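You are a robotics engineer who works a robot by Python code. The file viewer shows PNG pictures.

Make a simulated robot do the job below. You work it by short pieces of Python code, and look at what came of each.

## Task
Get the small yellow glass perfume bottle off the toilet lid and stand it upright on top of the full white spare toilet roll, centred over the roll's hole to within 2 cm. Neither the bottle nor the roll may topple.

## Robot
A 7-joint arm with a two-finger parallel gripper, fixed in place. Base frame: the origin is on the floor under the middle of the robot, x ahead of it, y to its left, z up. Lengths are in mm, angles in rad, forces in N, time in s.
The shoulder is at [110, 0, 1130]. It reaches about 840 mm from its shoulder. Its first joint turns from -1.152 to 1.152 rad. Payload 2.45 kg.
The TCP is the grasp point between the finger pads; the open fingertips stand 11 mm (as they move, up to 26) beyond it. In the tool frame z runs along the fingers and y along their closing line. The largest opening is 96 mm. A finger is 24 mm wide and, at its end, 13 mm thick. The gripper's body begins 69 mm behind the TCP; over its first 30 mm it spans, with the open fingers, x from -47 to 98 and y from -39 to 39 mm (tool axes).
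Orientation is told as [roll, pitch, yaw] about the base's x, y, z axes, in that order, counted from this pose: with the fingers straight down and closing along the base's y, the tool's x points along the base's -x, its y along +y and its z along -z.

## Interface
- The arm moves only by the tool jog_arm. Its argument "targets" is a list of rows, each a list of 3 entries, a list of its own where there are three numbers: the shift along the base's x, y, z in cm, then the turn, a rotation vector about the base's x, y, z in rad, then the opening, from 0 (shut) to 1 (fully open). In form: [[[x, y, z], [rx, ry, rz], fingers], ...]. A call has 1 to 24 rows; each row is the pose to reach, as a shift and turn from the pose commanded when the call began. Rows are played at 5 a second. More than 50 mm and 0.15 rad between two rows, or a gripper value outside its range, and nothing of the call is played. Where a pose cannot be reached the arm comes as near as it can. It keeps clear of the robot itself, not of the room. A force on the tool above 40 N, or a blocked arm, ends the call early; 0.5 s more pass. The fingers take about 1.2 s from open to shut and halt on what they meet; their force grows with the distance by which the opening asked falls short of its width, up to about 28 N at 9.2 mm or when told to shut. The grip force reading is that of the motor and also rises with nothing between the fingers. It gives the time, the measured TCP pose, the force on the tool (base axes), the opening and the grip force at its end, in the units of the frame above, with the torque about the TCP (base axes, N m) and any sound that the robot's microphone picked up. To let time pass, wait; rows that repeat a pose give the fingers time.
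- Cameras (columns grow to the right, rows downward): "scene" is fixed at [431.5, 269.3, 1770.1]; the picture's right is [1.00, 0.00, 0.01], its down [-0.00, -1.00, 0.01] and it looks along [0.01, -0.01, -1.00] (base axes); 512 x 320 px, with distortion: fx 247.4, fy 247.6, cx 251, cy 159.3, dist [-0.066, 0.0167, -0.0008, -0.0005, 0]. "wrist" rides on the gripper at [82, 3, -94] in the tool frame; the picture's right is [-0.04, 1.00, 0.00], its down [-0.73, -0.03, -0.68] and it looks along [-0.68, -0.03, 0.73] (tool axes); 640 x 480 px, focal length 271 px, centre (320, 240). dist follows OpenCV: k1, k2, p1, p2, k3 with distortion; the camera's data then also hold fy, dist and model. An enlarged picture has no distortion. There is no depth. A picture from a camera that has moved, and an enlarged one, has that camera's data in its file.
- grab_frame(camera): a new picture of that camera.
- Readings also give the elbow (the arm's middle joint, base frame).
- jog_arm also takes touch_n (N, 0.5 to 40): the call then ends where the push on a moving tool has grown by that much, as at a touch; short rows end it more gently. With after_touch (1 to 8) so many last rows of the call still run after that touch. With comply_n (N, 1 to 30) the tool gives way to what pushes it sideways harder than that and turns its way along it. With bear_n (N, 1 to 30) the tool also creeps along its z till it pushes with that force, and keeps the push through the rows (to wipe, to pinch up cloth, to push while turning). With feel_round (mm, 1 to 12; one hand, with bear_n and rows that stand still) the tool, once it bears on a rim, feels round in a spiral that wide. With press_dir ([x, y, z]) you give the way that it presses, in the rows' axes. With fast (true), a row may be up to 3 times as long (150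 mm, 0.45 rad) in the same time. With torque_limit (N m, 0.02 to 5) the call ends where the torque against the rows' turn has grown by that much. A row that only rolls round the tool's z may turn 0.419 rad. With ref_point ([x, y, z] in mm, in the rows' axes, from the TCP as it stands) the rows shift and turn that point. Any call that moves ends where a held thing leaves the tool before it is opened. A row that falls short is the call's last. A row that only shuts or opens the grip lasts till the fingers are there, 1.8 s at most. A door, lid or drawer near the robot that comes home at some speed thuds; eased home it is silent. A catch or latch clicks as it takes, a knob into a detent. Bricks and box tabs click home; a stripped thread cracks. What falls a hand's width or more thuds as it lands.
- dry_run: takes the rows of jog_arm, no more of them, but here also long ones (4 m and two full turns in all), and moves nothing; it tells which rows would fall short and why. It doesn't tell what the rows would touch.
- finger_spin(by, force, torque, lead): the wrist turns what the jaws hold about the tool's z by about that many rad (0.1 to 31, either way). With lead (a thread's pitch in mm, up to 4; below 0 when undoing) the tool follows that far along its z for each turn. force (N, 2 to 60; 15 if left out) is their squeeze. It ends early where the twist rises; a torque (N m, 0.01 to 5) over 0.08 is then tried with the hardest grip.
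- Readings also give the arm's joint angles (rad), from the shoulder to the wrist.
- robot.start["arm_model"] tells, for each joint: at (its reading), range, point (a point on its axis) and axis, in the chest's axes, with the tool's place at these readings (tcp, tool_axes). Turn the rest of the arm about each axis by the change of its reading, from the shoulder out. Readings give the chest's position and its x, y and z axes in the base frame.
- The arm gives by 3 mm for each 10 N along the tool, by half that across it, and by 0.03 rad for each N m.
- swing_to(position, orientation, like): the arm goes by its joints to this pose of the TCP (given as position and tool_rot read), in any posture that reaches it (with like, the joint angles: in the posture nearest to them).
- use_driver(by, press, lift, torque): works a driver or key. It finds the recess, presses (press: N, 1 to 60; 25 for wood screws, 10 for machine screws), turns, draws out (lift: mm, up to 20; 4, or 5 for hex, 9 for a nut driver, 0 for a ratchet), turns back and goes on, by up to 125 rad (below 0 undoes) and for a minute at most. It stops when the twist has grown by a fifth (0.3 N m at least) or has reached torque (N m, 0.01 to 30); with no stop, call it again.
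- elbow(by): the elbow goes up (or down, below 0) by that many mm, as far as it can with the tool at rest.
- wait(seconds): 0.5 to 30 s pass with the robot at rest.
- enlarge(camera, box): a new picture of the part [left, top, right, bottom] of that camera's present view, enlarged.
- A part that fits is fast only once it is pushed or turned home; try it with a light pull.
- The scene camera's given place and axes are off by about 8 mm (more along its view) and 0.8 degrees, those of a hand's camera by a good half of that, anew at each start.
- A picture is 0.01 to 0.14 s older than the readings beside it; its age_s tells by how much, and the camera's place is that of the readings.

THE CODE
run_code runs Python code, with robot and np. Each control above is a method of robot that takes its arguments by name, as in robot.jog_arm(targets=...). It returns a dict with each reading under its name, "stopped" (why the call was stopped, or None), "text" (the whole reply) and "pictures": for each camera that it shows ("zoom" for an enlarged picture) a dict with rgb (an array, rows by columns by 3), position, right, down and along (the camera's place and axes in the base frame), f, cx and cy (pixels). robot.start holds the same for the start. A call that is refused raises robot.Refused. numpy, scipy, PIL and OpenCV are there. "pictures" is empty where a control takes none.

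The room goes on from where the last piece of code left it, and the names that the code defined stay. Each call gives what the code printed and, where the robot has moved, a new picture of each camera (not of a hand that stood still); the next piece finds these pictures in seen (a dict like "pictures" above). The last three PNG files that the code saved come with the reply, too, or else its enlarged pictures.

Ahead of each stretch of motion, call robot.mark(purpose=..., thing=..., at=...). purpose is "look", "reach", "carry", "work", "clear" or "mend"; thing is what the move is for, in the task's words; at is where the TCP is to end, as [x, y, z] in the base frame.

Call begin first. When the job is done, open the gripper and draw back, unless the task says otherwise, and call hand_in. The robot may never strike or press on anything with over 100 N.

Request:
begin()

```text
The code runs in /workdir/runs/start0.
time_s: 0.0
position: [272.4, 341.6, 1073.2]
tool_rot: [0.0, -0.001, 0.0]
wrist_force: [0.6, 0.8, -0.6]
torque: [0.02, -0.03, 0.01]
width: 95.9
gripper_force: 0.0
joint angles: [-0.85, 0.29, 0.333, 1.885, -0.112, 0.984, 1.232]
elbow: [181.2, 93.5, 1432.3]
chest position: [108.7, 0.2, 1129.8]
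chest axes: [[1.0, 0.0, 0.0], [0.0, 1.0, 0.0], [0.0, 0.0, 1.0]]
at 0 s; pictures: scene, wrist
```

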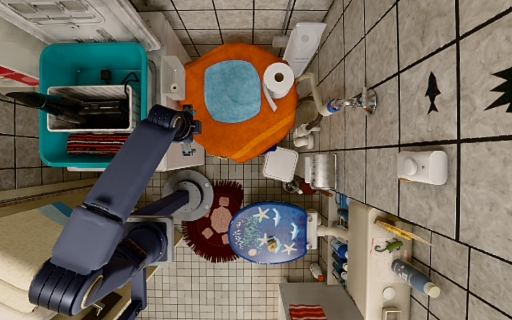

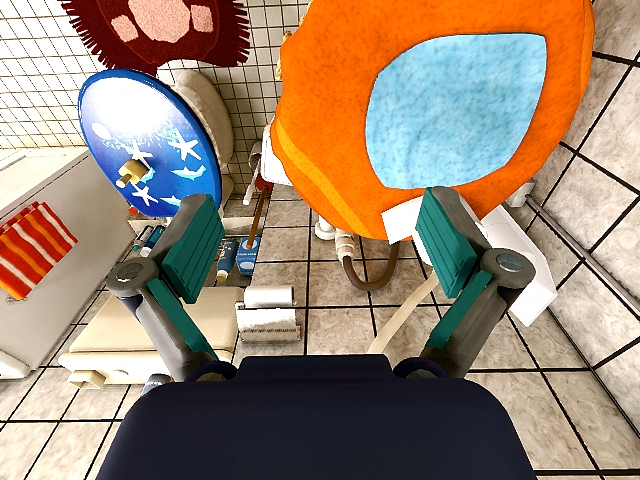

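```python
print(robot.start.keys())
for k,v in robot.start.items():
    if k not in ('pictures',): print(k, v)
for k,v in robot.start['pictures'].items():
    print(k, {a:b for a,b in v.items() if a!='rgb'})
from PIL import Image
def save(p,n): Image.fromarray(p['rgb']).save(n)
z1=robot.enlarge(camera='scene',box=[230,205,315,270])
z2=robot.enlarge(camera='scene',box=[240,45,325,120])
z3=robot.enlarge(camera='wrist',box=[80,120,200,220])
for z in (z1,z2,z3): print(z['text'], {a:b for a,b in z['pictures']['zoom'].items() if a!='rgb'}, z['pictures']['zoom']['rgb'].shape)
```

```text
dict_keys(['stopped', 'text', 'time_s', 'position', 'tool_rot', 'wrist_force', 'torque', 'width', 'gripper_force', 'joint angles', 'elbow', 'chest position', 'chest axes', 'pictures', 'arm_model'])
stopped None
text time_s: 0.0
position: [272.4, 341.6, 1073.2]
tool_rot: [0.0, -0.001, 0.0]
wrist_force: [0.6, 0.8, -0.6]
torque: [0.02, -0.03, 0.01]
width: 95.9
gripper_force: 0.0
joint angles: [-0.85, 0.29, 0.333, 1.885, -0.112, 0.984, 1.232]
elbow: [181.2, 93.5, 1432.3]
chest position: [108.7, 0.2, 1129.8]
chest axes: [[1.0, 0.0, 0.0], [0.0, 1.0, 0.0], [0.0, 0.0, 1.0]]
time_s 0.0
position [272.4, 341.6, 1073.2]
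tool_rot [0.0, -0.001, 0.0]
wrist_force [0.6, 0.8, -0.6]
torque [0.02, -0.03, 0.01]
width 95.9
gripper_force 0.0
joint angles [-0.85, 0.29, 0.333, 1.885, -0.112, 0.984, 1.232]
elbow [181.2, 93.5, 1432.3]
chest position [108.7, 0.2, 1129.8]
chest axes [[1.0, 0.0, 0.0], [0.0, 1.0, 0.0], [0.0, 0.0, 1.0]]
arm_model {'at': [-0.8505, 0.2899, 0.33249, 1.88548, -0.11222, 0.98419, 1.23255], 'range': [[-1.11701, 1.11701], [-1.46608, 2.05949], [-2.56563, 2.56563], [0.03491, 2.56563], [-2.86234, 2.86234], [-2.00713, 2.00713], [-3.00197, 3.00197]], 'point': [[0.0, 0.0, -116.0], [0.0, 0.0, 0.0], [18.2, 20.8, 92.7], [70.6, 94.2, 301.4], [104.9, 182.4, 271.7], [160.9, 341.3, 159.7], [160.9, 341.3, 94.7]], 'axis': [[0.0, 0.0, -1.0], [-0.7516, 0.6596, 0.0], [0.1886, 0.2149, 0.9583], [-0.9168, 0.3884, 0.0933], [0.2764, 0.7856, -0.5536], [-0.9433, 0.332, 0.0], [-0.0001, 0.0, -1.0]], 'slides': [False, False, False, False, False, False, False], 'tcp': [160.9, 341.3, -56.9], 'tool_axes': [[-1.0, 0.0001, 0.0001], [0.0001, 1.0, 0.0], [-0.0001, 0.0, -1.0]]}
scene {'position': array([ 431.5,  269.3, 1770.1]), 'right': array([1.    , 0.    , 0.0071]), 'down': array([-1.000e-04, -9.999e-01,  1.460e-02]), 'along': array([ 0.0071, -0.0146, -0.9999]), 'f': 247.4, 'cx': 251.0, 'cy': 159.3, 'fy': 247.6, 'dist': array([-0.066 ,  0.0167, -0.0008, -0.0005,  0.    ]), 'model': 'radial', 'age_s': 0.098}
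wrist {'position': array([ 188.3,  344.8, 1165.5]), 'right': array([ 0.0401,  0.9992, -0.0016]), 'down': array([ 0.7338, -0.0284,  0.6787]), 'along': array([ 0.6782, -0.0285, -0.7344]), 'f': 271.1, 'cx': 320.0, 'cy': 240.0, 'age_s': 0.046}
4.78 times; it has an f, cx and cy of its own {'position': array([ 431.5,  269.3, 1770.1]), 'right': array([1.    , 0.    , 0.0071]), 'down': array([-1.000e-04, -9.999e-01,  1.460e-02]), 'along': array([ 0.0071, -0.0146, -0.9999]), 'f': 1183.2, 'cx': 150.7, 'cy': -218.9, 'age_s': 0.098} (320, 512, 3)
4.16 times; it has an f, cx and cy of its own {'position': array([ 431.5,  269.3, 1770.1]), 'right': array([1.    , 0.    , 0.0071]), 'down': array([-1.000e-04, -9.999e-01,  1.460e-02]), 'along': array([ 0.0071, -0.0146, -0.9999]), 'f': 1028.2, 'cx': 122.4, 'cy': 483.2, 'age_s': 0.098} (320, 512, 3)
4.80 times; it has an f, cx and cy of its own {'position': array([ 188.3,  344.8, 1165.5]), 'right': array([ 0.0401,  0.9992, -0.0016]), 'down': array([ 0.7338, -0.0284,  0.6787]), 'along': array([ 0.6782, -0.0285, -0.7344]), 'f': 1301.3, 'cx': 1184.0, 'cy': 576.0, 'age_s': 0.046} (480, 640, 3)
at 0 s; pictures: 002_zoom.png, 003_zoom.png, 004_zoom.png
```

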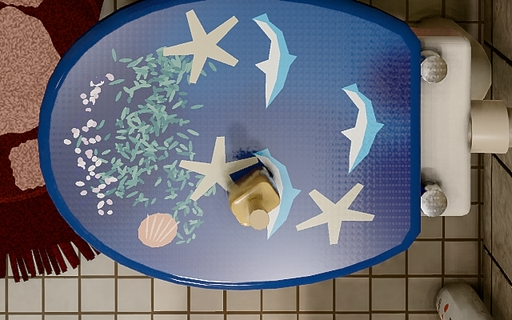

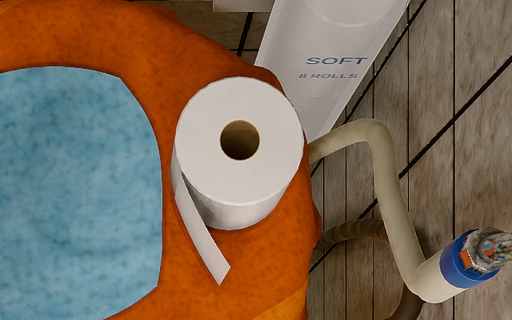

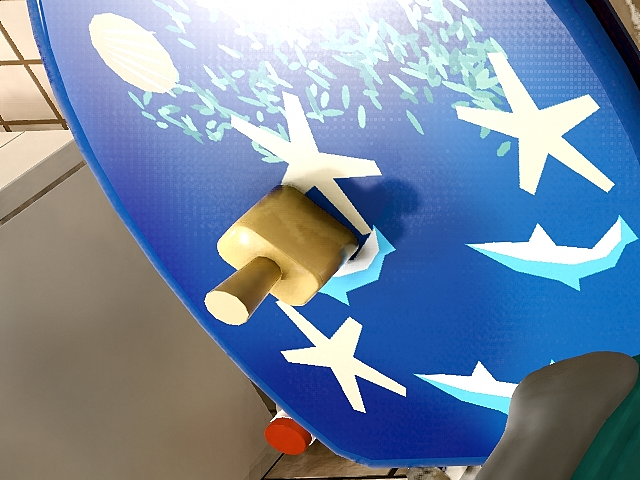

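```python
Z={}
Z['sb']=robot.enlarge(camera='scene',box=[252,228,294,260])['pictures']['zoom']
Z['wb']=robot.enlarge(camera='wrist',box=[105,150,165,200])['pictures']['zoom']
Z['s2']=robot.enlarge(camera='scene',box=[150,20,400,200])['pictures']['zoom']
for k in Z: print(k,{a:b for a,b in Z[k].items() if a!='rgb'})
S0=robot.start['pictures']
Z['sb0']=z1['pictures']['zoom'];Z['sr0']=z2['pictures']['zoom'];Z['wb0']=z3['pictures']['zoom']
```

```text
sb {'position': array([ 431.5,  269.3, 1770.1]), 'right': array([1.    , 0.    , 0.0071]), 'down': array([-1.000e-04, -9.999e-01,  1.460e-02]), 'along': array([ 0.0071, -0.0146, -0.9999]), 'f': 2398.2, 'cx': 39.7, 'cy': -669.3, 'age_s': 0.098}
wb {'position': array([ 188.3,  344.8, 1165.5]), 'right': array([ 0.0401,  0.9992, -0.0016]), 'down': array([ 0.7338, -0.0284,  0.6787]), 'along': array([ 0.6782, -0.0285, -0.7344]), 'f': 2602.6, 'cx': 2096.0, 'cy': 864.0, 'age_s': 0.046}
s2 {'position': array([ 431.5,  269.3, 1770.1]), 'right': array([1.    , 0.    , 0.0071]), 'down': array([-1.000e-04, -9.999e-01,  1.460e-02]), 'along': array([ 0.0071, -0.0146, -0.9999]), 'f': 424.6, 'cx': 211.8, 'cy': 248.2, 'age_s': 0.098}
at 0 s; pictures: 005_zoom.png, 006_zoom.png, 007_zoom.png
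```

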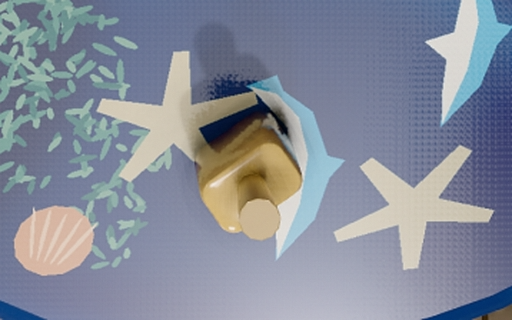

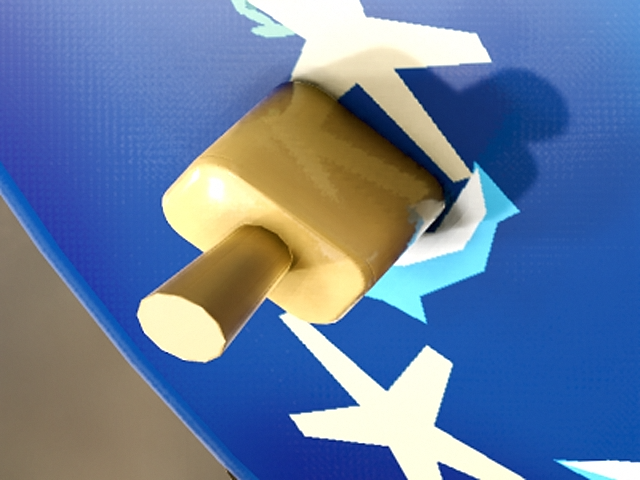

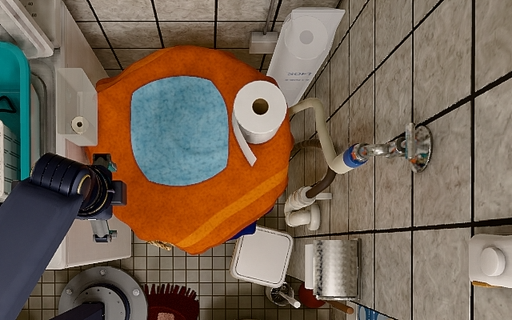

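```python
Z['wr']=robot.enlarge(camera='wrist',box=[370,160,570,320])['pictures']['zoom']
Z['s3']=robot.enlarge(camera='scene',box=[200,140,420,320])['pictures']['zoom']
Z['s4']=robot.enlarge(camera='scene',box=[0,60,260,320])['pictures']['zoom']
```

```text
at 0 s; pictures: 008_zoom.png, 009_zoom.png, 010_zoom.png
```

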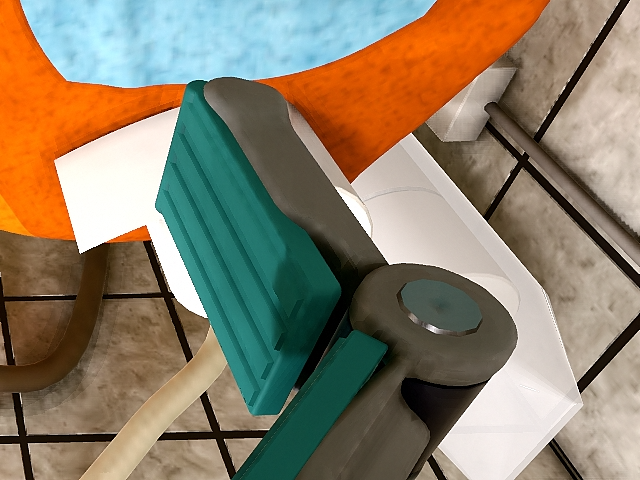

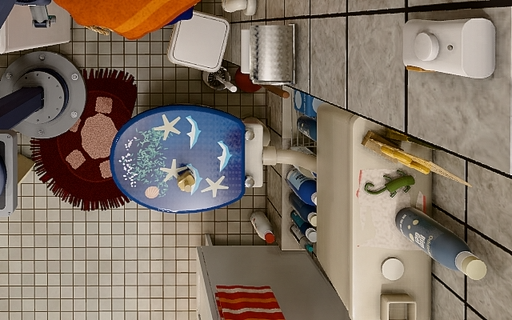

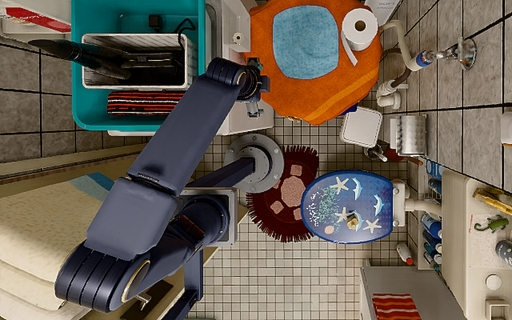

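```python
import cv2
def ray(p,u,v):
    if 'dist' in p and p.get('dist') is not None:
        K=np.array([[p['f'],0,p['cx']],[0,p.get('fy',p['f']),p['cy']],[0,0,1]])
        x,y=cv2.undistortPoints(np.array([[[u,v]]],float),K,np.array(p['dist']))[0,0]
    else:
        x,y=(u-p['cx'])/p['f'],(v-p['cy'])/p['f']
    d=x*np.array(p['right'])+y*np.array(p['down'])+np.array(p['along'])
    return np.array(p['position'],float),d/np.linalg.norm(d)
def tri(*obs):
    A=np.zeros((3,3));b=np.zeros(3);R=[]
    for p,u,v in obs:
        o,d=ray(p,u,v);M=np.eye(3)-np.outer(d,d);A+=M;b+=M@o;R.append((o,M))
    X=np.linalg.solve(A,b)
    return X.round(1),[round(float(np.linalg.norm(M@(X-o))),1) for o,M in R]
def onz(p,u,v,z):
    o,d=ray(p,u,v);return (o+d*(z-o[2])/d[2]).round(1)
def proj(p,X):
    d=np.array(X)-p['position'];z=d@p['along']
    return np.array([p['cx']+p['f']*(d@p['right'])/z,p['cy']+p['f']*(d@p['down'])/z]).round(1)
print('cap',tri((Z['sb'],259,219),(Z['wb'],181,327)))
print('dolphin nose',tri((Z['sb'],277,75),(Z['wb'],476,162)))
print('dolphin fin',tri((Z['sb'],345,160),(Z['wb'],426,322)))
print('star tip',tri((Z['sb'],336,234),(Z['wb'],284,316)))
print('star tip2',tri((Z['sb'],366,154),(Z['wb'],439,352)))
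print('star tip3',tri((Z['sb'],181,51),(Z['wb'],487,48)))
print('shell',tri((Z['sb0'],158,230),(Z['wb0'],134,53)))
print('star c',tri((Z['sb0'],203,47),(Z['wb0'],541,128)))
print('dolph tail',tri((Z['sb0'],267,108),(Z['wb0'],467,244)))
print('paper tip1',tri((Z['sr0'],220,285),(Z['wr'],80,253)))
print('paper tip1b',tri((Z['sr0'],220,285),(Z['wr'],55,159)))
print('paper tip2',tri((Z['sr0'],230,267),(Z['wr'],80,253)))
print('blue corner',tri((Z['sr0'],158,287),(Z['wr'],66,80)))
```

```text
cap (array([ 555.3, -214.5,  521. ]), [0.0, 0.0])
dolphin nose (array([ 571.9, -183.3,  403.1]), [8.0, 8.0])
dolphin fin (array([ 613.8, -220. ,  420.9]), [0.2, 0.2])
star tip (array([ 607.6, -260.9,  425.5]), [1.0, 1.0])
star tip2 (array([ 624. , -216.8,  424.5]), [2.1, 2.1])
star tip3 (array([ 521.3, -157.4,  420.5]), [0.5, 0.5])
shell (array([ 449.2, -266.6,  418.3]), [0.3, 0.3])
star c (array([502.4, -54.8, 414.2]), [1.9, 1.9])
dolph tail (array([ 574.4, -125.7,  419.1]), [0.2, 0.2])
paper tip1 (array([527.6, 447.4, 814.7]), [8.2, 8.2])
paper tip1b (array([539.7, 459.3, 706.4]), [0.9, 0.9])
paper tip2 (array([539.3, 458.9, 802.6]), [0.7, 0.7])
blue corner (array([475.6, 458.1, 706.6]), [1.8, 1.8])
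at 0 s; pictures: none, as the robot has not moved
```

```python
from PIL import ImageDraw
print('cap rim', [onz(Z['sb'],u,v,521) for u,v in [(239,219),(279,219),(259,199),(259,239)]])
print('bottom edge wb',[onz(Z['wb'],u,v,420) for u,v in [(298,81),(445,195)]])
for a,b in [((200,180),(205,157)),((270,141),(365,280)),((302,185),(325,322)),((233,232),(163,205))]:
    print(tri((Z['sb'],*a),(Z['wb'],*b)))
for z in (795,805,815):
    print(z,'roll',[onz(Z['sr0'],u,v,z) for u,v in [(240,140),(175,140),(304,140),(240,76),(240,205),(220,140),(260,140)]])
def box(c,ang,L,W,z0,z1):
    a=np.array([np.cos(ang),np.sin(ang),0]);b=np.array([-np.sin(ang),np.cos(ang),0])
    P=[np.array([c[0],c[1],z])+a*sx*L/2+b*sy*W/2 for z in (z0,z1) for sx,sy in[(-1,-1),(1,-1),(1,1),(-1,1)]]
    E=[(0,1),(1,2),(2,3),(3,0),(4,5),(5,6),(6,7),(7,4),(0,4),(1,5),(2,6),(3,7)]
    return [(P[i],P[j]) for i,j in E]
def circ(c,r,n=32):
    P=[np.array(c)+r*np.array([np.cos(t),np.sin(t),0]) for t in np.linspace(0,2*np.pi,n+1)]
    return list(zip(P[:-1],P[1:]))
def overlay(p,segs,name,scale=1):
    im=Image.fromarray(p['rgb']);im=im.resize((im.width*scale,im.height*scale),Image.LANCZOS);d=ImageDraw.Draw(im)
    for a,b in segs: d.line([tuple((proj(p,a)+.5)*scale),tuple((proj(p,b)+.5)*scale)],fill=(255,0,0),width=1)
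    im.save(name)
segs=box((555.3,-214.5),np.radians(30),52,36,420,480)+circ((555.3,-214.5,521),10.5)+circ((555.3,-214.5,482),10.5)
overlay(Z['sb'],segs,'a.png',2);overlay(Z['wb'],segs,'b.png',1)
```

```text
cap rim [array([ 544.8, -214.5,  521. ]), array([ 565.8, -214.6,  521. ]), array([ 555.3, -204. ,  521. ]), array([ 555.3, -225.1,  521. ])]
bottom edge wb [array([ 530., -220.,  420.]), array([ 569.4, -193.1,  420. ])]
(array([ 525.7, -210.8,  480.3]), [2.5, 2.5])
(array([ 565.7, -188.2,  478.6]), [0.4, 0.4])
(array([ 584.5, -215.4,  468.9]), [0.9, 0.9])
(array([ 545.7, -243.1,  467.5]), [1.0, 1.0])
795 roll [array([549.5, 579.3, 795. ]), array([488.1, 579.1, 795. ]), array([610. , 579.4, 795. ]), array([549.4, 639.4, 795. ]), array([549.6, 518.1, 795. ]), array([530.6, 579.2, 795. ]), array([568.4, 579.3, 795. ])]
805 roll [array([548.3, 576.1, 805. ]), array([487.5, 576. , 805. ]), array([608.2, 576.2, 805. ]), array([548.2, 635.6, 805. ]), array([548.4, 515.6, 805. ]), array([529.6, 576.1, 805. ]), array([567. , 576.1, 805. ])]
815 roll [array([547.1, 572.9, 815. ]), array([486.9, 572.8, 815. ]), array([606.4, 573.1, 815. ]), array([547. , 631.8, 815. ]), array([547.2, 513. , 815. ]), array([528.6, 572.9, 815. ]), array([565.6, 573. , 815. ])]
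at 0 s; pictures: a.png, b.png
```

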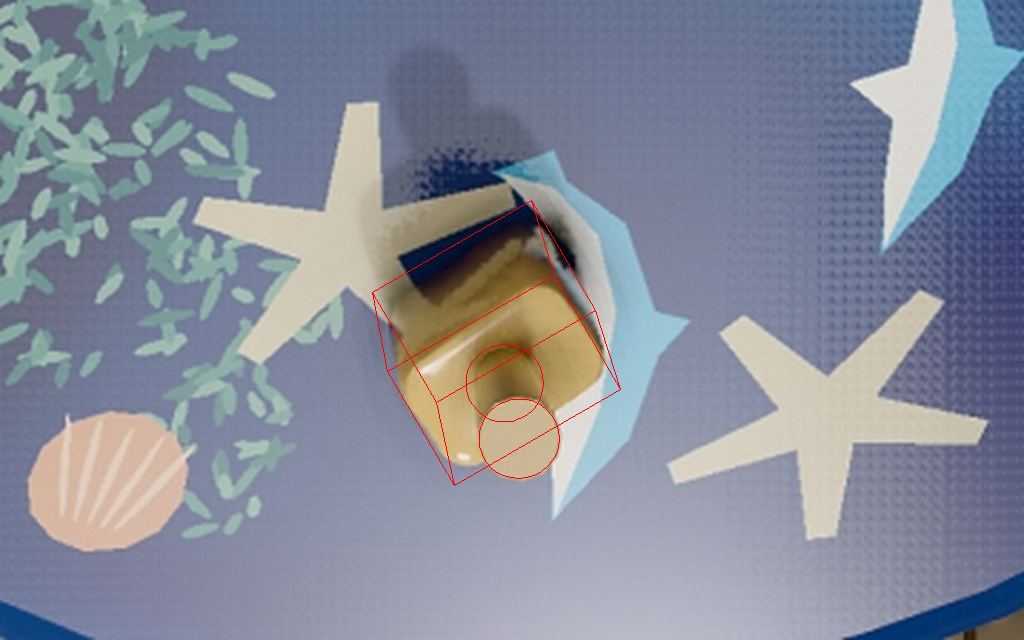

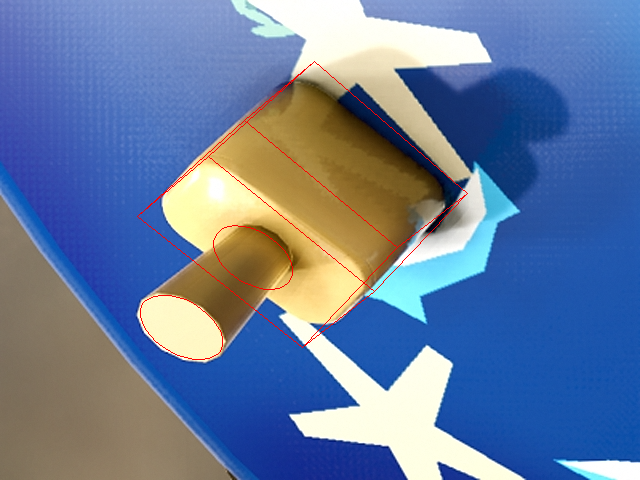

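```python
from scipy.spatial.transform import Rotation as Rot
R0=np.diag([-1.,1,-1])
def Rtool(rpy): return Rot.from_euler('xyz',rpy).as_matrix()@R0
def rpy_of(R): return Rot.from_matrix(R@R0.T).as_euler('xyz')
def Rgo(az,tilt):  # fingers lean toward azimuth az by tilt, closing line level
    return Rot.from_euler('z',az,degrees=True).as_matrix()@Rot.from_euler('y',-tilt,degrees=True).as_matrix()@R0
cur_p=np.array(robot.start['position']);cur_R=Rtool(robot.start['tool_rot'])
def row(p,R,g,p0=None,Rb=None):
    p0=cur_p if p0 is None else p0;Rb=cur_R if Rb is None else Rb
    return [list(map(float,(np.array(p)-p0)/10)),list(map(float,Rot.from_matrix(R@Rb.T).as_rotvec())),float(g)]
am=robot.start['arm_model'];chest=np.array(robot.start['chest position'])
def fk(q,full=False):
    T=np.eye(4);pts=[]
    for i in range(7):
        ax=np.array(am['axis'][i]);ax/=np.linalg.norm(ax);pt=np.array(am['point'][i])
        pts.append((T@np.r_[pt,1])[:3]+chest)
        Rm=Rot.from_rotvec(ax*(q[i]-am['at'][i])).as_matrix();M=np.eye(4);M[:3,:3]=Rm;M[:3,3]=pt-Rm@pt
        T=T@M
    p=(T@np.r_[am['tcp'],1])[:3]+chest;R=T[:3,:3]@np.array(am['tool_axes']).T
    return (p,R,pts) if full else (p,R)
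q=np.array(am['at'])
for a in (0.035,0.2,0.3,0.4,0.5,0.7,1.0):
    q[3]=a;pts=fk(q,True)[2];print(a,np.linalg.norm(pts[5]-pts[1]).round(1))
for name,p,az,t in [('B470',(555,-214,470),-60,25),('B470',(555,-214,470),-60,32),('B465',(555,-214,465),-60,32),('A',(555,-214,470),30,20),('cap',(555,-214,502),-26,25),('cap',(555,-214,502),-26,15),('cap',(555,-214,502),-60,28)]:
    R=Rgo(az,t);w=np.array(p)-216.6*R[:,2]
    print(name,az,t,np.linalg.norm(w-chest).round(1),robot.dry_run(targets=[row(p,R,0.8)])['text'])
```

```text
0.035 620.8
0.2 622.4
0.3 621.3
0.4 618.6
0.5 614.4
0.7 601.4
1.0 570.8
B470 -60 25 627.3 would fall short: row 1 (row 1: joint 2 at its end (1 is at the shoulder); short by 30.0 mm and 0.035 rad; no clear posture reaches the last pose from here)
B470 -60 32 625.4 would fall short: row 1 (row 1: joint 2 at its end (1 is at the shoulder); short by 30.0 mm and 0.035 rad; no clear posture reaches the last pose from here)
B465 -60 32 629.2 would fall short: row 1 (row 1: joint 2 at its end (1 is at the shoulder); short by 35.0 mm and 0.052 rad; no clear posture reaches the last pose from here)
A 30 20 646.0 would fall short: row 1 (row 1: joint 2 at its end (1 is at the shoulder); short by 41.0 mm and 0.035 rad; no clear posture reaches the last pose from here)
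cap -26 25 590.8 every row is in reach
cap -26 15 606.6 every row is in reach
cap -60 28 602.4 every row is in reach
at 0 s; pictures: scene, wrist
```

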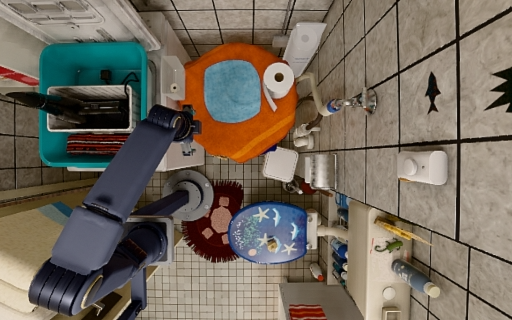

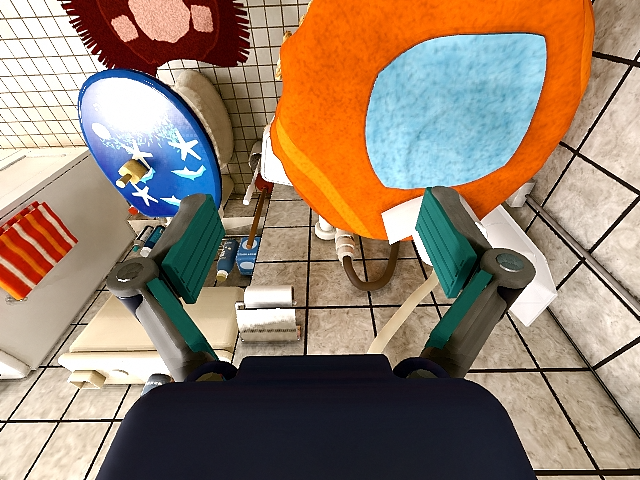

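```python
for t in (30,35,40):
    for az in (-26,-45,-60):
        print('pick',az,t,[robot.dry_run(targets=[row((555,-214,z),Rgo(az,t),0.8)])['text'][:150] for z in (510,495)])
    for az in (40,53):
        print('place',az,t,[robot.dry_run(targets=[row(p,Rgo(az,t),0.8)])['text'][:150] for p in ((548,576,895),(558,590,935))])
```

```text
pick -26 30 ['every row is in reach', 'every row is in reach']
pick -45 30 ['every row is in reach', 'every row is in reach']
pick -60 30 ['every row is in reach', 'would fall short: row 1 (row 1: joint 2 at its end (1 is at the shoulder); short by 18.0 mm and 0.017 rad; no clear posture reaches the last pose from']
place 40 30 ['every row is in reach', 'would fall short: row 1 (row 1: the arm is stretched; short by 19.0 mm and 0.035 rad; no clear posture reaches the last pose from here; it does with t']
place 53 30 ['every row is in reach', 'would fall short: row 1 (row 1: the arm is stretched; short by 13.0 mm and 0.035 rad; no clear posture reaches the last pose from here; it does with t']
pick -26 35 ['every row is in reach', 'every row is in reach']
pick -45 35 ['every row is in reach', 'every row is in reach']
pick -60 35 ['every row is in reach', 'would fall short: row 1 (row 1: joint 2 at its end (1 is at the shoulder); short by 7.0 mm and 0.017 rad; no clear posture reaches the last pose from ']
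place 40 35 ['every row is in reach', 'every row is in reach']
place 53 35 ['every row is in reach', 'every row is in reach']
pick -26 40 ['every row is in reach', 'would fall short: row 1 (row 1: joint 2 at its end (1 is at the shoulder); short by 4.0 mm and 0.0 rad; no clear posture reaches the last pose from he']
pick -45 40 ['every row is in reach', 'would fall short: row 1 (row 1: joint 2 at its end (1 is at the shoulder); short by 7.0 mm and 0.0 rad; no clear posture reaches the last pose from he']
pick -60 40 ['every row is in reach', 'would fall short: row 1 (row 1: joint 2 at its end (1 is at the shoulder); short by 15.0 mm and 0.017 rad; no clear posture reaches the last pose from']
place 40 40 ['every row is in reach', 'every row is in reach']
place 53 40 ['every row is in reach', 'every row is in reach']
at 0 s; pictures: scene, wrist
```

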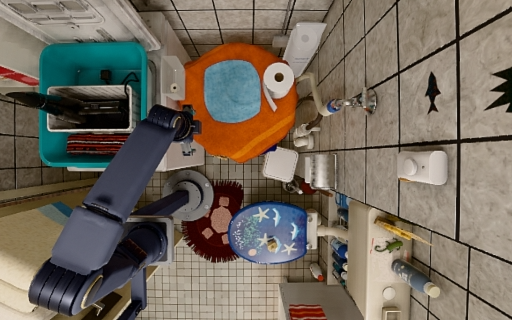

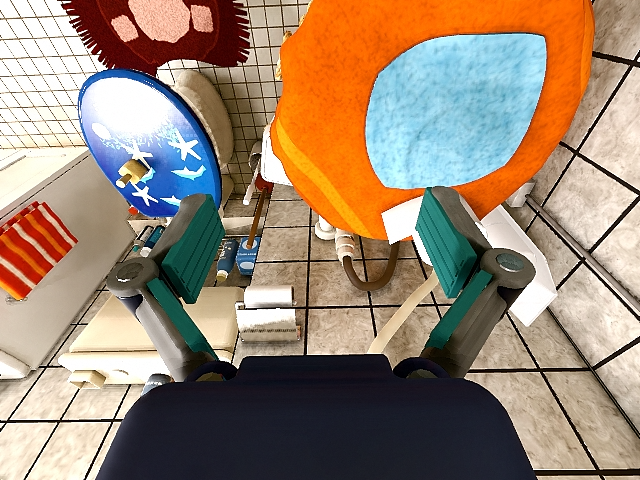

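```python
from scipy.spatial.transform import Slerp
def prof(n,ramp=0.22):
    t=np.linspace(0,1,2001);v=np.minimum(1,np.minimum(t,1-t)/ramp);s=np.cumsum(v);s/=s[-1]
    return np.interp(np.arange(1,n+1)/n,t,s)
def bez(P,s):
    P=[np.array(p,float) for p in P]
    def ev(u):
        Q=P
        while len(Q)>1: Q=[a*(1-u)+b*u for a,b in zip(Q[:-1],Q[1:])]
        return Q[0]
    C=np.array([ev(u) for u in np.linspace(0,1,400)]);L=np.r_[0,np.cumsum(np.linalg.norm(np.diff(C,axis=0),axis=1))];L/=L[-1]
    return np.array([np.interp(s,L,C[:,k]) for k in range(3)]).T
def path(P,R1,g0,g1,n,ramp=0.22):
    s=prof(n,ramp);C=bez([cur_p]+list(P),s);sl=Slerp([0,1],Rot.from_matrix([cur_R,R1]))
    return [row(c,sl(min(1,u)).as_matrix(),g0+(g1-g0)*u) for c,u in zip(C,s)]
def go(rows,**k):
    global cur_p,cur_R,last
    last=robot.jog_arm(targets=rows,**k);print(last['text'])
    if last['stopped'] is None:
        cur_p=cur_p+np.array(rows[-1][0])*10;cur_R=Rot.from_rotvec(rows[-1][1]).as_matrix()@cur_R
    else:
        cur_p=np.array(last['position']);cur_R=Rtool(last['tool_rot'])
    return last
Rg=Rgo(-35,35);G=np.array([555,-214,511.]);pre=G-90*Rg[:,2]
rows=path([(400,60,950),pre-150*Rg[:,2],pre],Rg,1,0.7,24)
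print(np.linalg.norm(np.diff([r[0] for r in rows],axis=0),axis=1).max(),pre)
d=robot.dry_run(targets=rows)['text'];print(d)
if 'every row is in reach' in d:
    robot.mark(purpose='reach',thing='small yellow glass perfume bottle',at=[float(x) for x in G])
    r1=go(rows)
```

```text
4.120119137370837 [ 512.71383206 -184.39090645  584.72368399]
every row is in reach
time_s: 5.7
position: [510.6, -185.7, 583.5]
tool_rot: [-0.002, -0.61, -0.61]
wrist_force: [-0.6, 0.0, 0.5]
torque: [0.01, 0.01, 0.03]
width: 67.1
gripper_force: 0.1
joint angles: [-0.281, 1.915, -0.635, 1.522, -0.051, -0.611, 1.253]
elbow: [400.0, 65.1, 998.1]
joints allow a turn about the tool's z of: [4.014, -4.538]
chest position: [108.7, 0.2, 1129.8]
chest axes: [[1.0, 0.0, 0.0], [0.0, 1.0, 0.0], [0.0, 0.0, 1.0]]
at 6 s; pictures: scene, wrist
```

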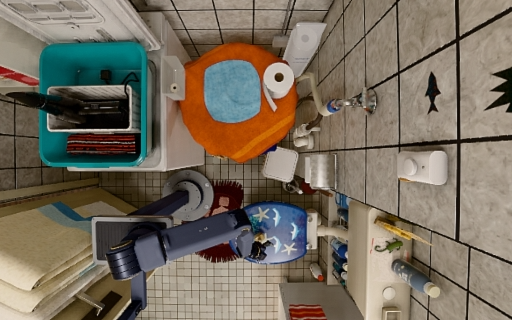

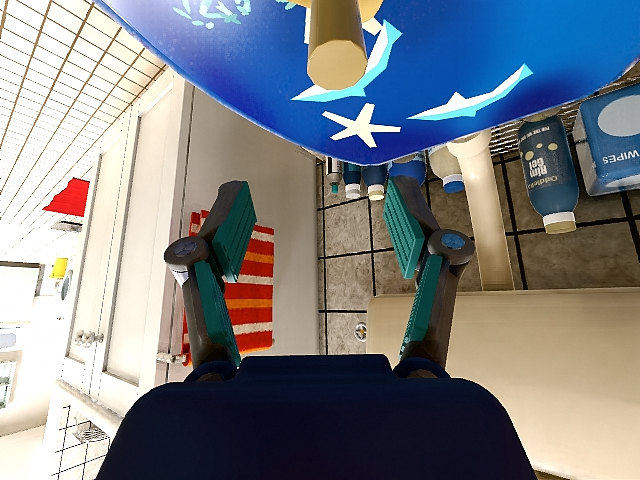

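```python
W1=seen['wrist'];S1=seen['scene']
print({a:b for a,b in W1.items() if a!='rgb'})
print('pred',proj(W1,(555.3,-214.5,521)))
Z['w1']=robot.enlarge(camera='wrist',box=[260,0,420,120])['pictures']['zoom']
Z['s1']=robot.enlarge(camera='scene',box=[230,205,315,270])['pictures']['zoom']
print(tri((W1,337,65),(Z['wb'],181,327)),tri((W1,337,65),(Z['sb'],259,219)))
print('dolph tail',tri((W1,291,99),(Z['sb'],277,260)), tri((W1,406,118),(Z['sb0'],350,172)),tri((W1,406,118),(Z['wb0'],414,375)))
```

```text
{'position': array([ 413.9, -112.6,  613.2]), 'right': array([0.5998, 0.7999, 0.0205]), 'down': array([ 0.1601, -0.1451,  0.9763]), 'along': array([ 0.784 , -0.5823, -0.2151]), 'f': 271.1, 'cx': 320.0, 'cy': 240.0, 'age_s': 0.031}
pred [322. 165.]
(array([ 529. , -186.1,  517.8]), [29.5, 29.5]) (array([ 566.2, -225.9,  437.3]), [19.9, 19.9])
dolph tail (array([ 576.8, -269.9,  426.7]), [4.6, 4.6]) (array([ 667.7, -190.7,  432.1]), [4.2, 4.2]) (array([ 653.5, -183.6,  442.8]), [1.8, 1.8])
at 6 s; pictures: 053_zoom.png, 054_zoom.png
```

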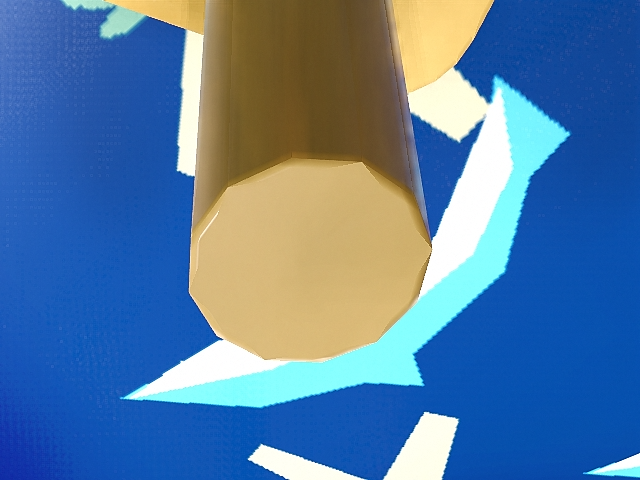

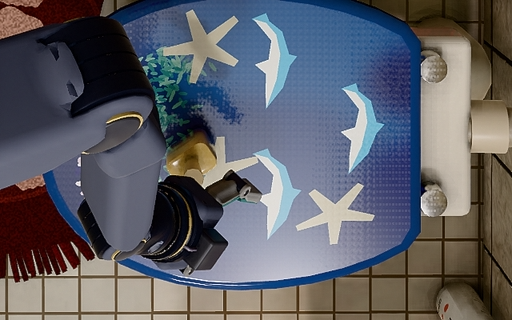

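```python
Z['s1b']=robot.enlarge(camera='scene',box=[242,222,284,254])['pictures']['zoom']
g=robot.grab_frame(camera='wrist');print(g['text']);W1b=g['pictures']['wrist']
print('diff',np.abs(W1b['rgb'].astype(float)-W1['rgb'])[0:100,290:390].mean())
p=Z['w1'];print({a:b for a,b in p.items() if a!='rgb'})
pts=[(296,157),(362,162),(412,196),(431,248),(419,299),(377,342),(320,359),(264,359),(217,336),(190,290),(194,234),(228,186)]
for z in (515,521,527,533):
    Q=np.array([onz(p,u,v,z) for u,v in pts])[:,:2]
    A=np.c_[2*Q,np.ones(len(Q))];s=np.linalg.lstsq(A,(Q**2).sum(1),rcond=None)[0]
    print(z,s[:2].round(1),'dia',round(2*np.sqrt(s[2]+s[0]**2+s[1]**2),1))
# lid pattern from the two wrist views
for n,a,b in [('dolphin nose',(495,75),(476,162)),('dolphin beak',(570,133),(520,211)),('fin',(424,385),(426,322)),('star',(254,453),(284,316)),('star2',(441,415),(439,352))]:
    print(n,tri((p,*a),(Z['wb'],*b)))
for n,a,b in [('dolphin nose',(495,75),(247,88)),('dolphin beak',(570,133),(277,75)),('fin',(424,385),(345,160)),('tail',(121,398),(277,260)),('star',(254,453),(336,234)),('star2',(441,415),(366,154))]:
    print(n,tri((p,*a),(Z['sb'],*b)))
```

```text
taken
diff 3.5671
{'position': array([ 413.9, -112.6,  613.2]), 'right': array([0.5998, 0.7999, 0.0205]), 'down': array([ 0.1601, -0.1451,  0.9763]), 'along': array([ 0.784 , -0.5823, -0.2151]), 'f': 1084.4, 'cx': 240.0, 'cy': 960.0, 'age_s': 0.031}
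515 [ 498.6 -164.4] dia 26.5
521 [ 493.5 -161.2] dia 24.9
527 [ 488.3 -158. ] dia 23.3
533 [ 483.1 -154.9] dia 21.7
dolphin nose (array([ 544.3, -157.9,  448.3]), [0.3, 0.3])
dolphin beak (array([ 561.2, -152.5,  447.5]), [0.4, 0.4])
fin (array([ 597.2, -198. ,  447.8]), [1.5, 1.5])
star (array([ 593.6, -240.8,  446.9]), [2.7, 2.7])
star2 (array([ 608.6, -199.8,  446.8]), [1.5, 1.5])
dolphin nose (array([ 556.3, -167.6,  435.2]), [6.1, 6.1])
dolphin beak (array([ 572.9, -160.7,  436.1]), [5.6, 5.6])
fin (array([ 612.8, -209.8,  433.1]), [5.4, 5.4])
tail (array([ 576.6, -270.2,  427. ]), [4.2, 4.2])
star (array([ 608.8, -254.1,  430.7]), [4.0, 4.0])
star2 (array([ 624.4, -209. ,  432.4]), [3.1, 3.1])
at 6 s; pictures: 055_zoom.png
```

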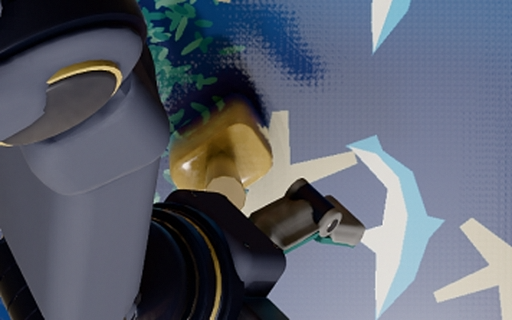

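```python
Z['w1b']=robot.enlarge(camera='wrist',box=[280,0,550,200])['pictures']['zoom']
Z['w1c']=robot.enlarge(camera='wrist',box=[150,140,490,395])['pictures']['zoom']
Z['s1c']=robot.enlarge(camera='scene',box=[258,200,322,268])['pictures']['zoom']
for k in ('w1b','w1c','s1c'):print(k,Z[k]['f'],Z[k]['cx'],Z[k]['cy'])
```

```text
w1b 642.6 94.8 568.9
w1c 510.3 320.0 188.2
s1c 1130.9 74.5 -186.2
at 6 s; pictures: 057_zoom.png, 058_zoom.png, 059_zoom.png
```

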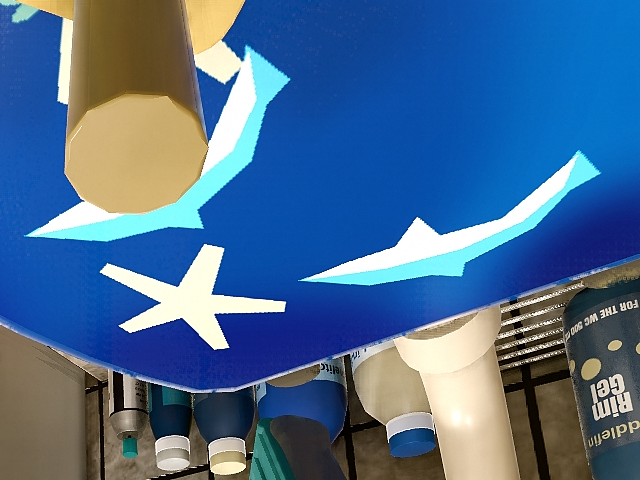

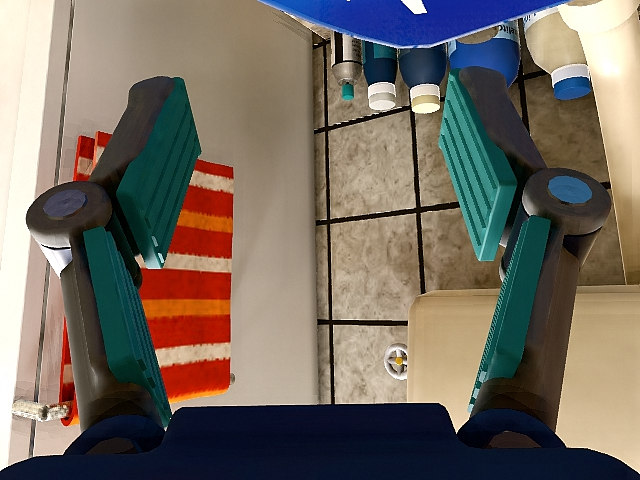

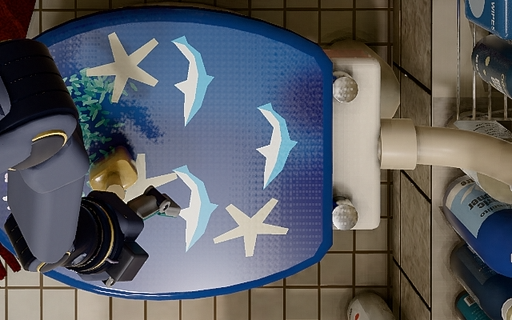

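```python
from scipy.optimize import least_squares
# observations: name -> list of (pic, kind, u, v)
sb,sb0,wb,wb0,w1,w1b,w1c,s1b,sr0,wr=[Z[k] for k in ('sb','sb0','wb','wb0','w1','w1b','w1c','s1b','sr0','wr')]
OBS={
 'L d1 nose':[(sb,'s',247,88),(w1,'w',495,75)],
 'L d1 beak':[(sb,'s',277,75),(wb,'w',520,211),(w1,'w',570,133)],
 'L d1 fin':[(sb,'s',345,160),(wb,'w',426,322),(w1,'w',424,385)],
 'L d1 tail':[(sb,'s',276,261),(w1,'w',121,398)],
 'L st1':[(sb,'s',336,234),(wb,'w',284,316),(w1b,'w',103,269)],
 'L st2':[(sb,'s',366,154),(wb,'w',439,352),(w1b,'w',214,246)],
 'L st3':[(sb,'s',466,149),(wb0,'w',403,391),(w1b,'w',286,306)],
 'L st4':[(sb,'s',492,216),(wb0,'w',360,410),(w1b,'w',222,348)],
 'L st5':[(sb,'s',411,268),(wb0,'w',286,356),(w1b,'w',124,329)],
 'L d2 tail':[(sb0,'s',350,172),(wb0,'w',414,375),(w1b,'w',299,280)],
 'L d2 belly':[(sb0,'s',341,131),(wb0,'w',480,361),(w1b,'w',418,217)],
 'L d2 nose':[(sb0,'s',342,88),(w1b,'w',579,150)],
 'L d2 fin':[(sb0,'s',384,125),(w1b,'w',463,276)],
 'L st tip':[(sb,'s',181,51),(wb,'w',487,48)],
 'L shell':[(sb0,'s',158,230),(wb0,'w',134,53)],
 'L d3 tail':[(sb0,'s',267,108),(wb0,'w',467,244)],
 'L d3 fin':[(sb0,'s',297,56),(wb0,'w',580,290)],
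 'L d3 belly':[(sb0,'s',255,65),(wb0,'w',538,224)],
 'cap0':[(sb,'s',259,219),(wb,'w',181,327)],
 'cap1':[(s1b,'s',226,196),(w1,'w',310,261)],
 'paper lo':[(sr0,'s',220,285),(wr,'w',55,159)],
 'paper hi':[(sr0,'s',230,267),(wr,'w',80,253)],
}
OBS['paper lo'],OBS['paper hi']=[(sr0,'s',220,285),(wr,'w',55,159)],[(sr0,'s',230,267),(wr,'w',80,253)]
T1=(np.array(r1['position']),Rtool(r1['tool_rot']))
PADS=[(w1c,T1,67.1,(182,78),(450,70)),(w1c,T1,67.1,(201,150),(439,143)),(w1c,T1,67.1,(163,268),(480,261))]
def corr(p,kind,x):
    d=x[:6] if kind=='s' else x[6:12]
    C=np.c_[p['right'],p['down'],p['along']];U,_,Vt=np.linalg.svd(C);C=U@Vt
    q={k:v for k,v in p.items()};C2=C@Rot.from_rotvec(d[3:]).as_matrix()
    q['position']=p['position']+C@d[:3];q['right'],q['down'],q['along']=C2.T
    return q
def prj(p,X):
    d=np.array(X)-p['position'];z=d@p['along']
    return np.array([p['cx']+p['f']*(d@p['right'])/z,p['cy']+p['f']*(d@p['down'])/z])
def solve(OBS,PADS,extra=None,show=True):
    names=list(OBS);X0=[tri(*[(p,u,v) for p,k,u,v in OBS[n]])[0] for n in names]
    sig=np.array([5,5,9,.009,.009,.009,3,3,3,.005,.005,.005])
    def res(x):
        r=list(x[:12]/sig);X=x[12:12+3*len(names)].reshape(-1,3);Y=x[12+3*len(names):].reshape(-1,3)
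        for n,P in zip(names,X):
            for p,k,u,v in OBS[n]:
                r+=list((prj(corr(p,k,x),P)-(u-.0,v-.0))/p['f']/0.0015)
        Lz=np.array([P[2] for n,P in zip(names,X) if n[0]=='L']);r+=list((Lz-Lz.mean())/2.0)
        for (p,T,w,a,b),y in zip(PADS,Y):
            c=corr(p,'w',x)
            for s,uv in((-1,a),(1,b)):
                r+=list((prj(c,T[0]+T[1]@np.array([y[0],s*y[1],y[2]]))-uv)/p['f']/0.004)
            r.append((y[1]-w/2)/1.0)
        if extra: r+=extra(x,dict(zip(names,X)))
        return np.array(r)
    x0=np.r_[np.zeros(12),np.ravel(X0),np.ravel([[0,w/2,0] for _,_,w,_,_ in PADS])]
    s=least_squares(res,x0,loss='soft_l1',x_scale='jac')
    cov=np.linalg.inv(s.jac.T@s.jac);sd=np.sqrt(np.diag(cov))
    X=dict(zip(names,s.x[12:12+3*len(names)].reshape(-1,3)))
    if show:
        print('cost',s.cost,'cams',s.x[:12].round(4))
        for i,n in enumerate(names):print(n,X[n].round(1),sd[12+3*i:15+3*i].round(1),[ (prj(corr(p,k,s.x),X[n])-(u,v)).round(0).tolist() for p,k,u,v in OBS[n]])
        print('pads',s.x[12+3*len(names):].reshape(-1,3).round(1))
    return s.x,X
xc,XX=solve(OBS,PADS)
```

```text
cost 6.918066095732067 cams [ 2.2920e-01 -1.8200e-01  9.1603e+00  5.0000e-03 -1.0000e-03  2.1000e-03
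 -1.4754e+00  1.3006e+00  8.5330e-01 -1.5000e-03  6.0000e-03 -5.0000e-04]
L d1 nose [ 553.6 -162.   438.1] [3.1 2.  3.9] [[-0.0, -2.0], [-0.0, 0.0]]
L d1 beak [ 570.7 -155.8  438.1] [3.1 2.  3.7] [[1.0, 0.0], [-1.0, 0.0], [0.0, -0.0]]
L d1 fin [ 608.1 -202.6  438.5] [3.4 2.4 3.7] [[0.0, -1.0], [0.0, 1.0], [-0.0, -0.0]]
L d1 tail [ 570.  -258.7  438.2] [3.2 2.9 3.7] [[1.0, -1.0], [-0.0, 0.0]]
L st1 [ 603.3 -245.8  438.6] [3.5 2.8 3.7] [[1.0, 3.0], [1.0, -2.0], [0.0, 0.0]]
L st2 [ 619.3 -203.9  438.4] [3.4 2.4 3.6] [[-1.0, 7.0], [0.0, 1.0], [0.0, -0.0]]
L st3 [ 674.2 -195.6  438.7] [3.7 2.4 3.6] [[-1.0, -3.0], [3.0, 0.0], [-0.0, 0.0]]
L st4 [ 689.1 -234.   438. ] [3.7 2.6 3.5] [[-1.0, -1.0], [0.0, 0.0], [-0.0, 0.0]]
L st5 [ 644.6 -263.3  437.9] [3.6 2.8 3.5] [[0.0, -0.0], [-1.0, 0.0], [0.0, -0.0]]
L d2 tail [ 662.3 -185.1  437.2] [3.6 2.3 3.6] [[-1.0, 2.0], [0.0, -1.0], [0.0, 0.0]]
L d2 belly [ 653.  -137.1  437.8] [3.4 2.2 3.5] [[0.0, 0.0], [-1.0, 0.0], [0.0, -0.0]]
L d2 nose [653.6 -88.7 437.7] [3.7 2.2 3.7] [[-0.0, 0.0], [0.0, 0.0]]
L d2 fin [ 701.  -128.6  438.5] [3.9 2.3 3.6] [[0.0, -1.0], [-0.0, 0.0]]
L st tip [ 517.8 -141.6  438.2] [3.2 2.6 3.9] [[1.0, -1.0], [-1.0, -0.0]]
L shell [ 446.8 -246.9  437.9] [3.  2.9 3.9] [[-0.0, -0.0], [-0.0, 0.0]]
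L d3 tail [ 569.  -110.5  437.9] [3.3 2.5 3.9] [[-1.0, 0.0], [0.0, 0.0]]
L d3 fin [603.  -52.1 438. ] [3.4 2.4 3.9] [[-0.0, 0.0], [0.0, 0.0]]
L d3 belly [556.7 -61.6 438.3] [3.3 2.4 4. ] [[1.0, -0.0], [-0.0, -0.0]]
cap0 [ 551.1 -198.2  535.5] [3.4 3.4 5.1] [[1.0, -1.0], [-0.0, -0.0]]
cap1 [ 483.5 -156.1  533.3] [3.4 2.2 4.3] [[0.0, -0.0], [-0.0, 0.0]]
paper lo [538.  460.9 712.2] [4.9 2.4 6.8] [[0.0, 0.0], [0.0, 0.0]]
paper hi [537.7 460.1 807.2] [4.7 2.2 5.6] [[0.0, 0.0], [0.0, -0.0]]
pads [[ 15.5  33.4  18.7]
 [ -8.1  33.5  19.5]
 [ -4.7  33.7 -25.3]]
at 6 s; pictures: none, as the robot has not moved
```

```python
def ex(x,X):
    return [(X['cap1'][2]-X['cap0'][2])/1.5, (x[-9]+x[-6])/2/1.5]
xc,XX=solve(OBS,PADS,ex,show=False)
print(xc[:12].round(4),xc[-9:].round(1));print({k:XX[k].round(1) for k in ('cap0','cap1','L st1','paper lo','paper hi')})
c0=XX['cap0'];lid=np.mean([v[2] for k,v in XX.items() if k[0]=='L']);print(lid)
segs=box(c0,np.radians(30),51,33,lid,lid+58)+circ(c0,10.5)+circ((c0[0],c0[1],lid+58),9.5)
overlay(corr(wb,'w',xc),segs,'a.png',2)
c1=XX['cap1']
segs=box(c1,np.radians(40),51,33,lid,lid+58)+circ(c1,10.5)+circ((c1[0],c1[1],lid+58),9.5)
overlay(corr(s1b,'s',xc),segs,'b.png',2);overlay(corr(w1,'w',xc),segs,'c.png',1)
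```

```text
[ 4.7310e-01 -3.7000e-03  8.3224e+00  4.1000e-03  1.0000e-04  2.8000e-03
 -1.0636e+00  3.5471e+00  2.1212e+00 -1.4000e-03  3.8000e-03 -5.0000e-04] [ 12.5  33.6  18.9 -11.4  33.8  20.1  -7.4  33.8 -25.8]
{'cap0': array([ 553. , -200.1,  536. ]), 'cap1': array([ 484.5, -156.7,  535.8]), 'L st1': array([ 604.6, -247.1,  440.4]), 'paper lo': array([539.5, 459.6, 714. ]), 'paper hi': array([539.1, 458.9, 808.8])}
439.9249000774947
at 6 s; pictures: a.png, b.png, c.png
```

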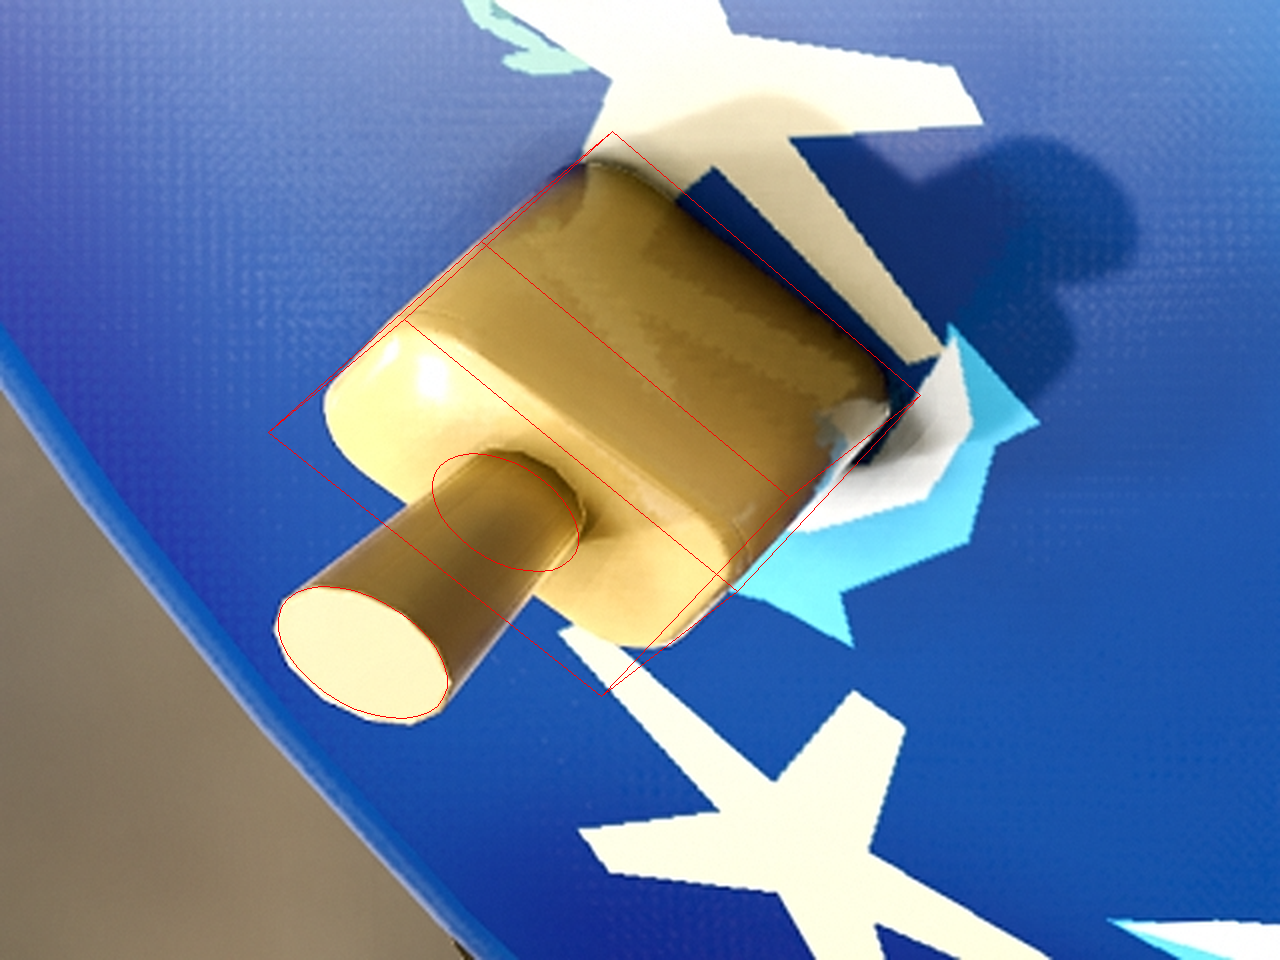

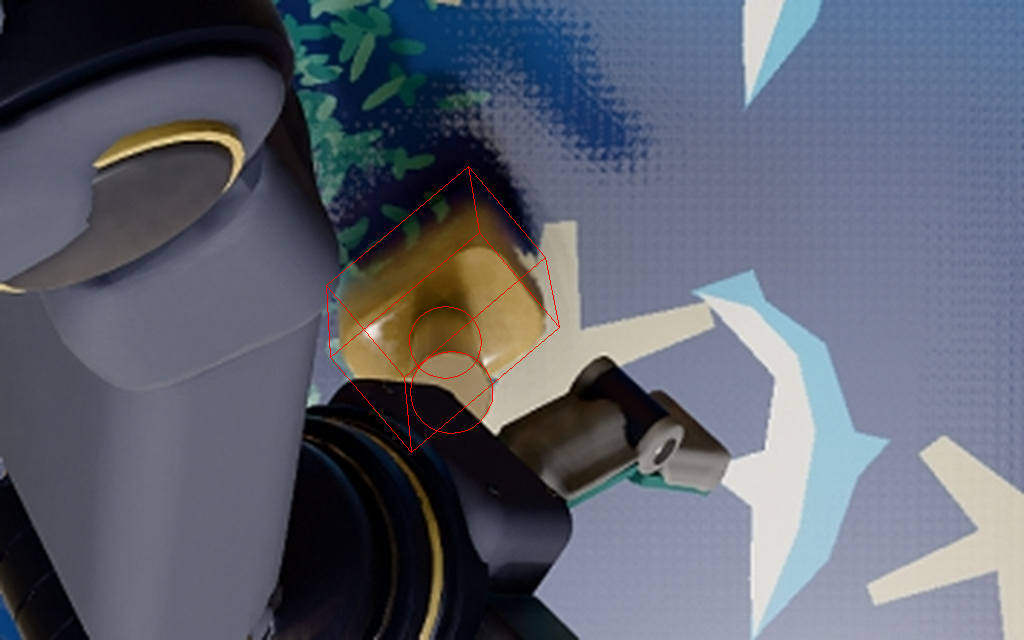

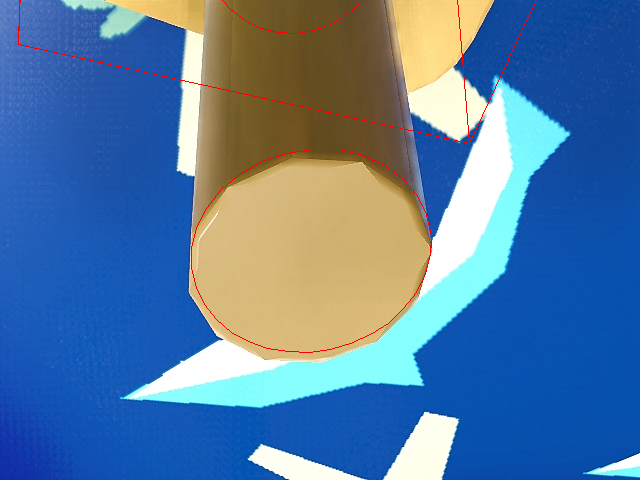

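```python
for t in (30,33,35):
  for az in (-35,-51):
    for z in (528,495,485,478):
        print(t,az,z,robot.dry_run(targets=[row((484,-156,z),Rgo(az,t),0.8)])['text'][:110])
```

```text
30 -35 528 every row is in reach
30 -35 495 every row is in reach
30 -35 485 every row is in reach
30 -35 478 every row is in reach
30 -51 528 every row is in reach
30 -51 495 every row is in reach
30 -51 485 every row is in reach
30 -51 478 every row is in reach
33 -35 528 every row is in reach
33 -35 495 every row is in reach
33 -35 485 every row is in reach
33 -35 478 every row is in reach
33 -51 528 every row is in reach
33 -51 495 every row is in reach
33 -51 485 every row is in reach
33 -51 478 every row is in reach
35 -35 528 every row is in reach
35 -35 495 every row is in reach
35 -35 485 every row is in reach
35 -35 478 every row is in reach
35 -51 528 every row is in reach
35 -51 495 every row is in reach
35 -51 485 every row is in reach
35 -51 478 every row is in reach
at 6 s; pictures: scene, wrist
```

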